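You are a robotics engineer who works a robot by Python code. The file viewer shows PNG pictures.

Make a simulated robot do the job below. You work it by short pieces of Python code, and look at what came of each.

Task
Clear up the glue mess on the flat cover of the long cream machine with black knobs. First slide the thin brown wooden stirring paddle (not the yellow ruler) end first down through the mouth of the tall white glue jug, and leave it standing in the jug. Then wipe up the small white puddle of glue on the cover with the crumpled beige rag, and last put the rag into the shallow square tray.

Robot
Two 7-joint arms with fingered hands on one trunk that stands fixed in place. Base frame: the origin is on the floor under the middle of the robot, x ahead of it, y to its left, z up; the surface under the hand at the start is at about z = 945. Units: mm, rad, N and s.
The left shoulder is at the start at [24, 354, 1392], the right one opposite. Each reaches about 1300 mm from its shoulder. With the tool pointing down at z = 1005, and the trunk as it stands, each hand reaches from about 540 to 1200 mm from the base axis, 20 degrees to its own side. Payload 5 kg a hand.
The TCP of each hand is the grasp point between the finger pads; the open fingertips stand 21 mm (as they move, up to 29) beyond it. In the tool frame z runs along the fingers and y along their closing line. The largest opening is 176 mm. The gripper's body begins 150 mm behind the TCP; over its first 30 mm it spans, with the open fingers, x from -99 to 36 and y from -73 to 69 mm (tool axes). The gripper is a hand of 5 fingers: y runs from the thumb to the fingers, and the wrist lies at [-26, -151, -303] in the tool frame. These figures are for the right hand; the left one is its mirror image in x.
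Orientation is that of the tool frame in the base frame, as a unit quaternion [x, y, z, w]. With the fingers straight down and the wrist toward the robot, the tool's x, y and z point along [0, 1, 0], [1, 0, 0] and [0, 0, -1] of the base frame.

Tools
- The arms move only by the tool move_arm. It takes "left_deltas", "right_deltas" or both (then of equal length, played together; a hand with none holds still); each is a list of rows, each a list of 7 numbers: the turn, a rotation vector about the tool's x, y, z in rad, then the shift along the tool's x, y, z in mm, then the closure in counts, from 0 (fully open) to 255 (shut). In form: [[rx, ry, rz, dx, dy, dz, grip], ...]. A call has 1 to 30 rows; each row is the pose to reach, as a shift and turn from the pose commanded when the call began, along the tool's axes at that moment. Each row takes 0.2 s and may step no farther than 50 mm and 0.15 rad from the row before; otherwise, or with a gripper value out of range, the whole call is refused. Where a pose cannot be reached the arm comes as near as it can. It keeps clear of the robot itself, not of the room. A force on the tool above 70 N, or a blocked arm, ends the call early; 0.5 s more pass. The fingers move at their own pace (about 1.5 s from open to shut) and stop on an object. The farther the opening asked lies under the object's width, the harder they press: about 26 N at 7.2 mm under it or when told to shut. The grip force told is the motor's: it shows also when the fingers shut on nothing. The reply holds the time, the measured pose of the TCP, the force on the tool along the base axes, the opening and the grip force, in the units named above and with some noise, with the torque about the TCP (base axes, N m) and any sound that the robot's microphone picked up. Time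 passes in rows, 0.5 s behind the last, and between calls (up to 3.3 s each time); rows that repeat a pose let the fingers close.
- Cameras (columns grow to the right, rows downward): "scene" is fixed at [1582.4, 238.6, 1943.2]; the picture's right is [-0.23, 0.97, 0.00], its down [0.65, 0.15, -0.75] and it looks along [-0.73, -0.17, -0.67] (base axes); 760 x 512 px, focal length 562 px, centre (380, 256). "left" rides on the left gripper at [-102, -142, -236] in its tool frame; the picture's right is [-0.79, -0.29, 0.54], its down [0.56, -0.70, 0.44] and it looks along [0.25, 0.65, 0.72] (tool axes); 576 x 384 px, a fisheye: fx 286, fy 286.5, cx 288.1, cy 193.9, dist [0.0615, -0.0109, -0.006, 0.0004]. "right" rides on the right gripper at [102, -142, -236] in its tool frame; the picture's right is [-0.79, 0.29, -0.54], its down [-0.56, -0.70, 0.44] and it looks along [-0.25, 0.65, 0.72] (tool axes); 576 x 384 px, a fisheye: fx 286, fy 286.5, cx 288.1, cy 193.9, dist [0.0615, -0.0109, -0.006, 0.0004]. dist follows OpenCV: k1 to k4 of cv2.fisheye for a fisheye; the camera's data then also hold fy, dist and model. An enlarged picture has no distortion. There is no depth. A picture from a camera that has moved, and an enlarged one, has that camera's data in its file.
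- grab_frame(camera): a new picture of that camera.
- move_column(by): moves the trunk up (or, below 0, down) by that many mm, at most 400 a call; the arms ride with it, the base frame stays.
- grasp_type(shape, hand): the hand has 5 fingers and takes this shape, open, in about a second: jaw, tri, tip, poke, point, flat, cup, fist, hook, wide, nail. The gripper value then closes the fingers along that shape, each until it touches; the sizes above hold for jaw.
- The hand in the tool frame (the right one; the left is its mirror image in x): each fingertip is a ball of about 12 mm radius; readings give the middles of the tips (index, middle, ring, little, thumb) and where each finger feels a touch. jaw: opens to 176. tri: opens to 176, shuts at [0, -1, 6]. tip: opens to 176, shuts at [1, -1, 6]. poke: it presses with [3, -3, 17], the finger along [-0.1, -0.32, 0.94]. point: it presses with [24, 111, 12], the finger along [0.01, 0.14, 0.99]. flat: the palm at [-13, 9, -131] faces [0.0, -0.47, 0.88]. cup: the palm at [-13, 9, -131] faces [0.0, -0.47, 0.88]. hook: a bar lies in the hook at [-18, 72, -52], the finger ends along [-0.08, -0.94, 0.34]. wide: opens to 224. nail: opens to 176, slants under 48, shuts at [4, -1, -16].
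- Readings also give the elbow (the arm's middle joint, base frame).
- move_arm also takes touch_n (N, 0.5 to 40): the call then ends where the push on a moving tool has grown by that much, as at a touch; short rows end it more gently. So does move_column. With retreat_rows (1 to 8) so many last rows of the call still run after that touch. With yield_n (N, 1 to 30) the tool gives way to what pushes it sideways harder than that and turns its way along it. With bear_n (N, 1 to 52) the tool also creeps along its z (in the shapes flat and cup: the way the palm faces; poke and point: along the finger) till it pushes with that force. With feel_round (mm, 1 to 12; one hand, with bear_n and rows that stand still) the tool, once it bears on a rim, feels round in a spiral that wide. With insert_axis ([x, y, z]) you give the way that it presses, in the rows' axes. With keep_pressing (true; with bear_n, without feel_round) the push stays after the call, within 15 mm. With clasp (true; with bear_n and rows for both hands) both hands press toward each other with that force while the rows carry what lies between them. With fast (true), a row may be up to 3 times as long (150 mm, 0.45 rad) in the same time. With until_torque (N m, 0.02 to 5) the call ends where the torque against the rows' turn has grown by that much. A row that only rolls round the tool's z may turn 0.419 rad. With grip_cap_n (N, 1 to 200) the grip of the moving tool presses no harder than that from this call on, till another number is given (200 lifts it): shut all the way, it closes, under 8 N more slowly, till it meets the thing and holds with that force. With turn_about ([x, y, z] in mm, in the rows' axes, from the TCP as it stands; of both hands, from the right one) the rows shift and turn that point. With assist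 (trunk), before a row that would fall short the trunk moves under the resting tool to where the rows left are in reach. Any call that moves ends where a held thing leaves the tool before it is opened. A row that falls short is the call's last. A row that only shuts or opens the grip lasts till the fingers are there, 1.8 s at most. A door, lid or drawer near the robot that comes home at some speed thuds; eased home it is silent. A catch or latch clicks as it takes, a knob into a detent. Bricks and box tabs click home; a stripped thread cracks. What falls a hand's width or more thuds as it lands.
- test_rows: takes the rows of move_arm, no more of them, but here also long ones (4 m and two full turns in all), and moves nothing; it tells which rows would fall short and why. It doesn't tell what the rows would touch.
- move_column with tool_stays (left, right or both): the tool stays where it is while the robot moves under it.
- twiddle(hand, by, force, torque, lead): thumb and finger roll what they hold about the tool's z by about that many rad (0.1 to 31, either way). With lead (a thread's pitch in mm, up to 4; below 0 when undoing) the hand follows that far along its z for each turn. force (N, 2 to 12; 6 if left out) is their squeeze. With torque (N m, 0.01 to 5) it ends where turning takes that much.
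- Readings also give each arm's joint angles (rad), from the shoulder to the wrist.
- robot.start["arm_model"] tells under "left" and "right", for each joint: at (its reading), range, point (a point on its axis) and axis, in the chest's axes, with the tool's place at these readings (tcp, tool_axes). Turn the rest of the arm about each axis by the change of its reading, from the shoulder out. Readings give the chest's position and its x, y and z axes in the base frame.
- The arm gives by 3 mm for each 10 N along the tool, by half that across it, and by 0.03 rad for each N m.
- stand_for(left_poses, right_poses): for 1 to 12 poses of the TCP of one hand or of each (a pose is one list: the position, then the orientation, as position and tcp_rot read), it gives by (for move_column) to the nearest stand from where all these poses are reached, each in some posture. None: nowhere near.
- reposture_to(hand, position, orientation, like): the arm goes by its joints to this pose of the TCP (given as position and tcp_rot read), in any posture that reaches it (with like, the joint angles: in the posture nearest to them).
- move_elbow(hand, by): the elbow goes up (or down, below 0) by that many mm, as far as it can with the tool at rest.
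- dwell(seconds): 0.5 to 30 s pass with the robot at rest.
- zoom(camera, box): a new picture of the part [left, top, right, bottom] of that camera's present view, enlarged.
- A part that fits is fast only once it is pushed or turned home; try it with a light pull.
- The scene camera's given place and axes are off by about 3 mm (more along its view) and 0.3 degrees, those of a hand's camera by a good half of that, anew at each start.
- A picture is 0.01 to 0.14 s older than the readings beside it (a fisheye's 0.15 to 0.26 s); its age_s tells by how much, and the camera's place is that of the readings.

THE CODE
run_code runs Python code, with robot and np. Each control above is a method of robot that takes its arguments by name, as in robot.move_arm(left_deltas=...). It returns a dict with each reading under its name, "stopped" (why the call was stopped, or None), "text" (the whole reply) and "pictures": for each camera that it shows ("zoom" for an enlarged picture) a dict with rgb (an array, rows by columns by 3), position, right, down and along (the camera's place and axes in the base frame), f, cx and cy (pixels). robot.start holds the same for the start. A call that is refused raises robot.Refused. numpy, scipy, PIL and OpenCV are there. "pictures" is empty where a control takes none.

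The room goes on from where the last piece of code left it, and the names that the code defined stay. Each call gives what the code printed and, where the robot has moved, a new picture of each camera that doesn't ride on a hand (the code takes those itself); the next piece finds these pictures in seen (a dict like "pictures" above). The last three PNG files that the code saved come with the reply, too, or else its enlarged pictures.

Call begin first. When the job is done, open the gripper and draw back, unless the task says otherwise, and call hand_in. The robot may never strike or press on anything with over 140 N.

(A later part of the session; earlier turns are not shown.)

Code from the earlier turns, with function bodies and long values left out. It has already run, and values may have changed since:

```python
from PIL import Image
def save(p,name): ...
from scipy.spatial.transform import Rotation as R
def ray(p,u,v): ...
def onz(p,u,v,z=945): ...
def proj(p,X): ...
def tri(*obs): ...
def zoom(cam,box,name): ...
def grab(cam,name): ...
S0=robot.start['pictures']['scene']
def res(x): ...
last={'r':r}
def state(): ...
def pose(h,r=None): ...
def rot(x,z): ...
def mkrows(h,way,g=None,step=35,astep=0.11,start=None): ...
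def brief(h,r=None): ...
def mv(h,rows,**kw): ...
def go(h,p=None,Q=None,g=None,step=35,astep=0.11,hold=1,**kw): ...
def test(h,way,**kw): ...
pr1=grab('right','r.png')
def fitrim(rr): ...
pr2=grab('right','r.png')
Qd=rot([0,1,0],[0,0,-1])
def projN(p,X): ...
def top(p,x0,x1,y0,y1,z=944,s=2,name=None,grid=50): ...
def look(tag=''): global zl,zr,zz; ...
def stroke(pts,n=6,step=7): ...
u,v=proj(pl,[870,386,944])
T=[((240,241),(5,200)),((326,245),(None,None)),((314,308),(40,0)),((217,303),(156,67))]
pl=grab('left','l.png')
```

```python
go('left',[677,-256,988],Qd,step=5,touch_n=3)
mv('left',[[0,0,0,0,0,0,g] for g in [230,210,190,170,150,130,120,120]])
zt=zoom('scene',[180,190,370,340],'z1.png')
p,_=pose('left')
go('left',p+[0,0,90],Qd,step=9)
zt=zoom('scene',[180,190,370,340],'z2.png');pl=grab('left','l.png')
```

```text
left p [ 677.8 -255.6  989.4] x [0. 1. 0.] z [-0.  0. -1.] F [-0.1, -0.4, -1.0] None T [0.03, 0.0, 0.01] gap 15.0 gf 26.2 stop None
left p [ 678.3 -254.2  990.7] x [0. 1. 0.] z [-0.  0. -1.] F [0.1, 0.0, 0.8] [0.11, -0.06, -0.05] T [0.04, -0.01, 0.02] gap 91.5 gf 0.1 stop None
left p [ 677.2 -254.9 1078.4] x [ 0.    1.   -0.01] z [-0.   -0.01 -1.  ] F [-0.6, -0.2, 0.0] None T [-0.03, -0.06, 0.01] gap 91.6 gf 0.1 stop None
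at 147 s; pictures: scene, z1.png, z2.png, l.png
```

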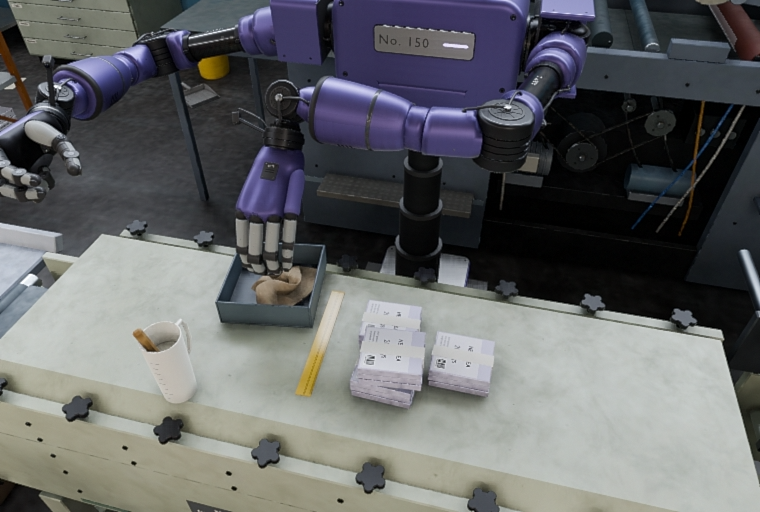

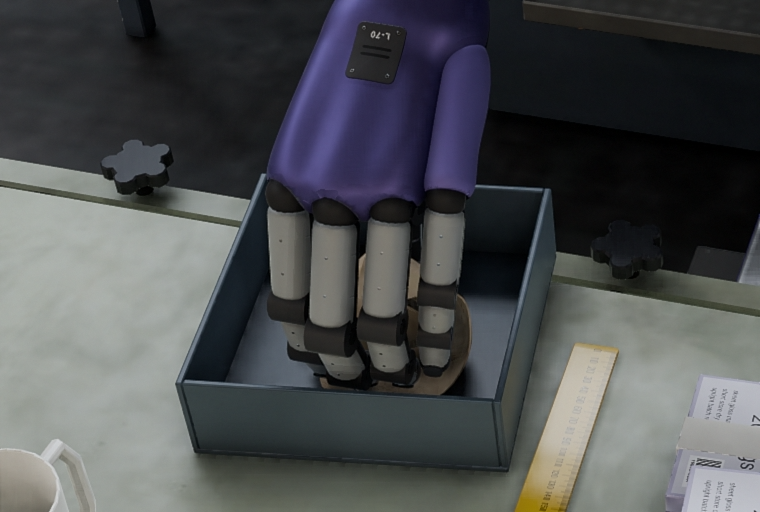

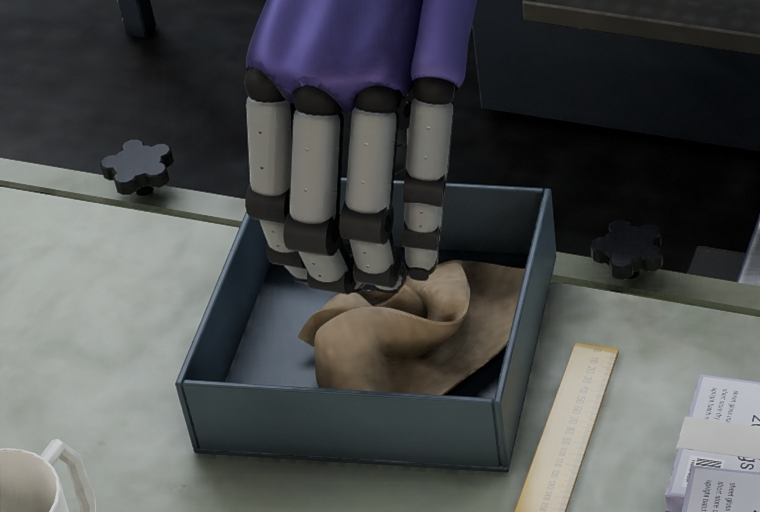

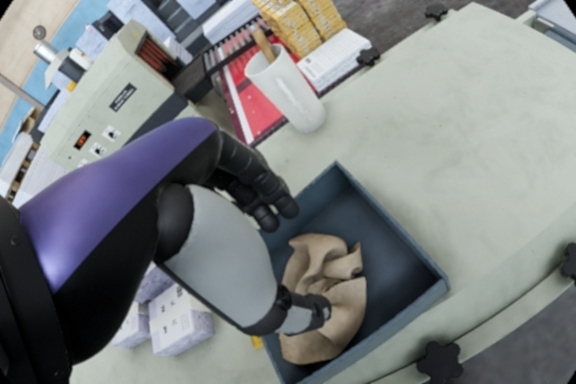

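```python
go('left',[690,-240,1230],Qd,step=25,hold=0)
go('left',[756,210,1340],Qd,g=0,step=35)
mv('right',[[0,0,0,0,0,0,0]]*2)
r=robot.dwell(seconds=3); last['r']=r
S1=grab('scene','s.png')
zt=zoom('scene',[110,225,360,410],'z1.png')
zq=zoom('scene',[440,325,690,490],'z2.png')
d=np.abs(np.array(S1['rgb']).astype(int)-np.array(S0['rgb']).astype(int)).sum(-1)
Image.fromarray(np.clip(d*2,0,255).astype('uint8')).save('z3.png')
```

```text
left p [ 687.7 -239.9 1231.3] x [-0.01  1.   -0.  ] z [ 0. -0. -1.] F [0.2, 0.0, 1.4] None T [-0.01, -0.04, -0.01] gap 91.7 gf 0.0 stop None
left p [ 761.4  209.6 1342.9] x [0. 1. 0.] z [ 0.  0. -1.] F [0.7, -0.7, -0.4] None T [0.04, -0.03, -0.01] gap 170.2 gf 0.1 stop None
right p [ 799.3 -641.2 1300.1] x [0.04 0.09 1.  ] z [ 0.45  0.89 -0.1 ] F [0.8, 0.0, -0.6] [-0.07, 0.09, 0.03] T [-0.01, -0.01, 0.02] gap 169.8 gf 0.0 stop None
at 162 s; pictures: scene, z1.png, z2.png, z3.png
```

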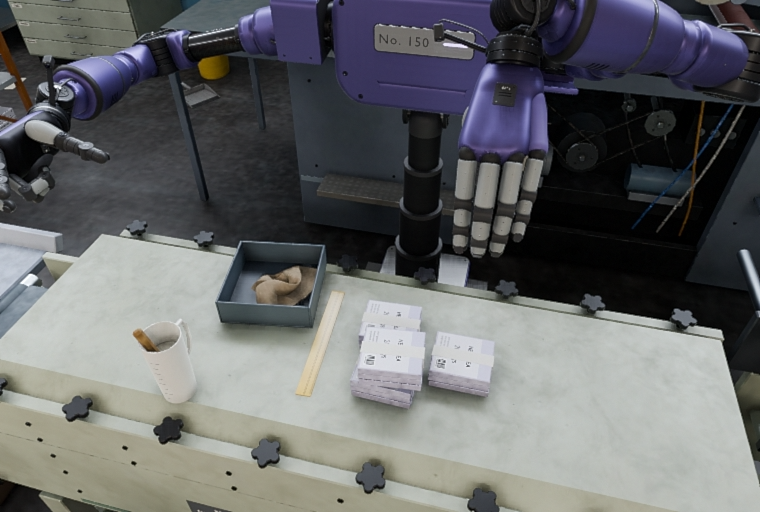

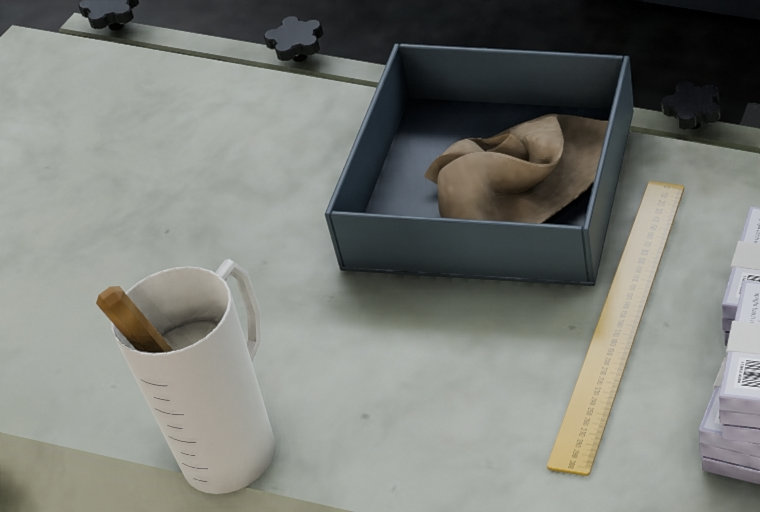

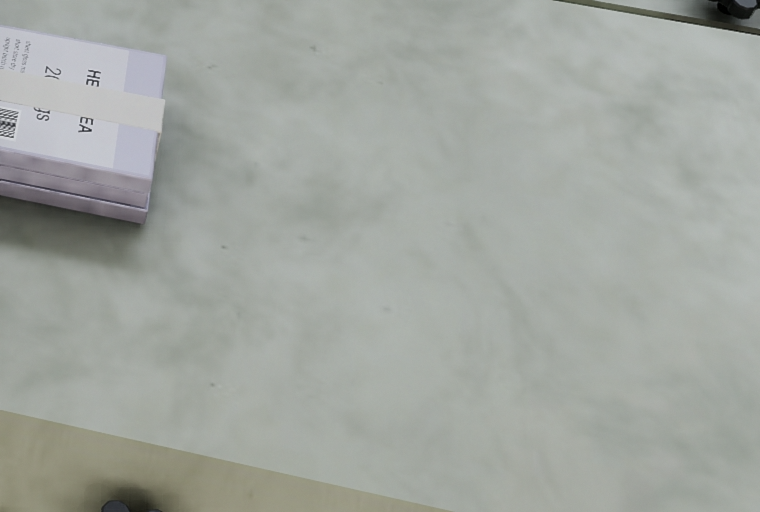

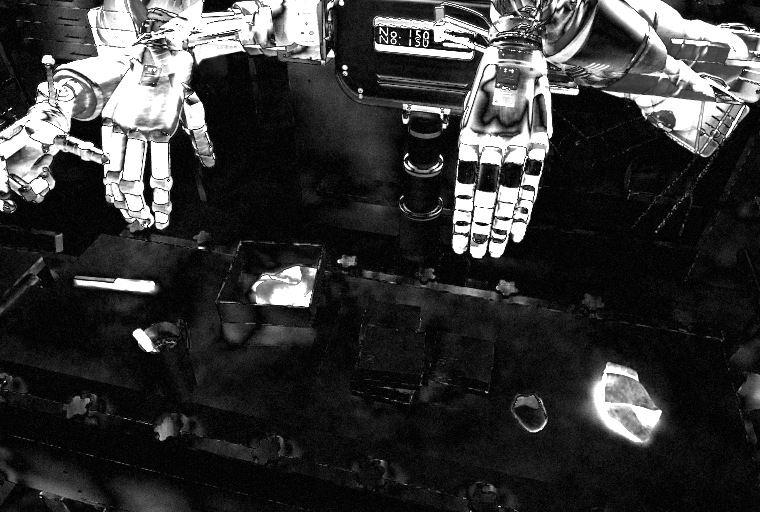

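Request:
hand_in()

```text
Handed in.
```

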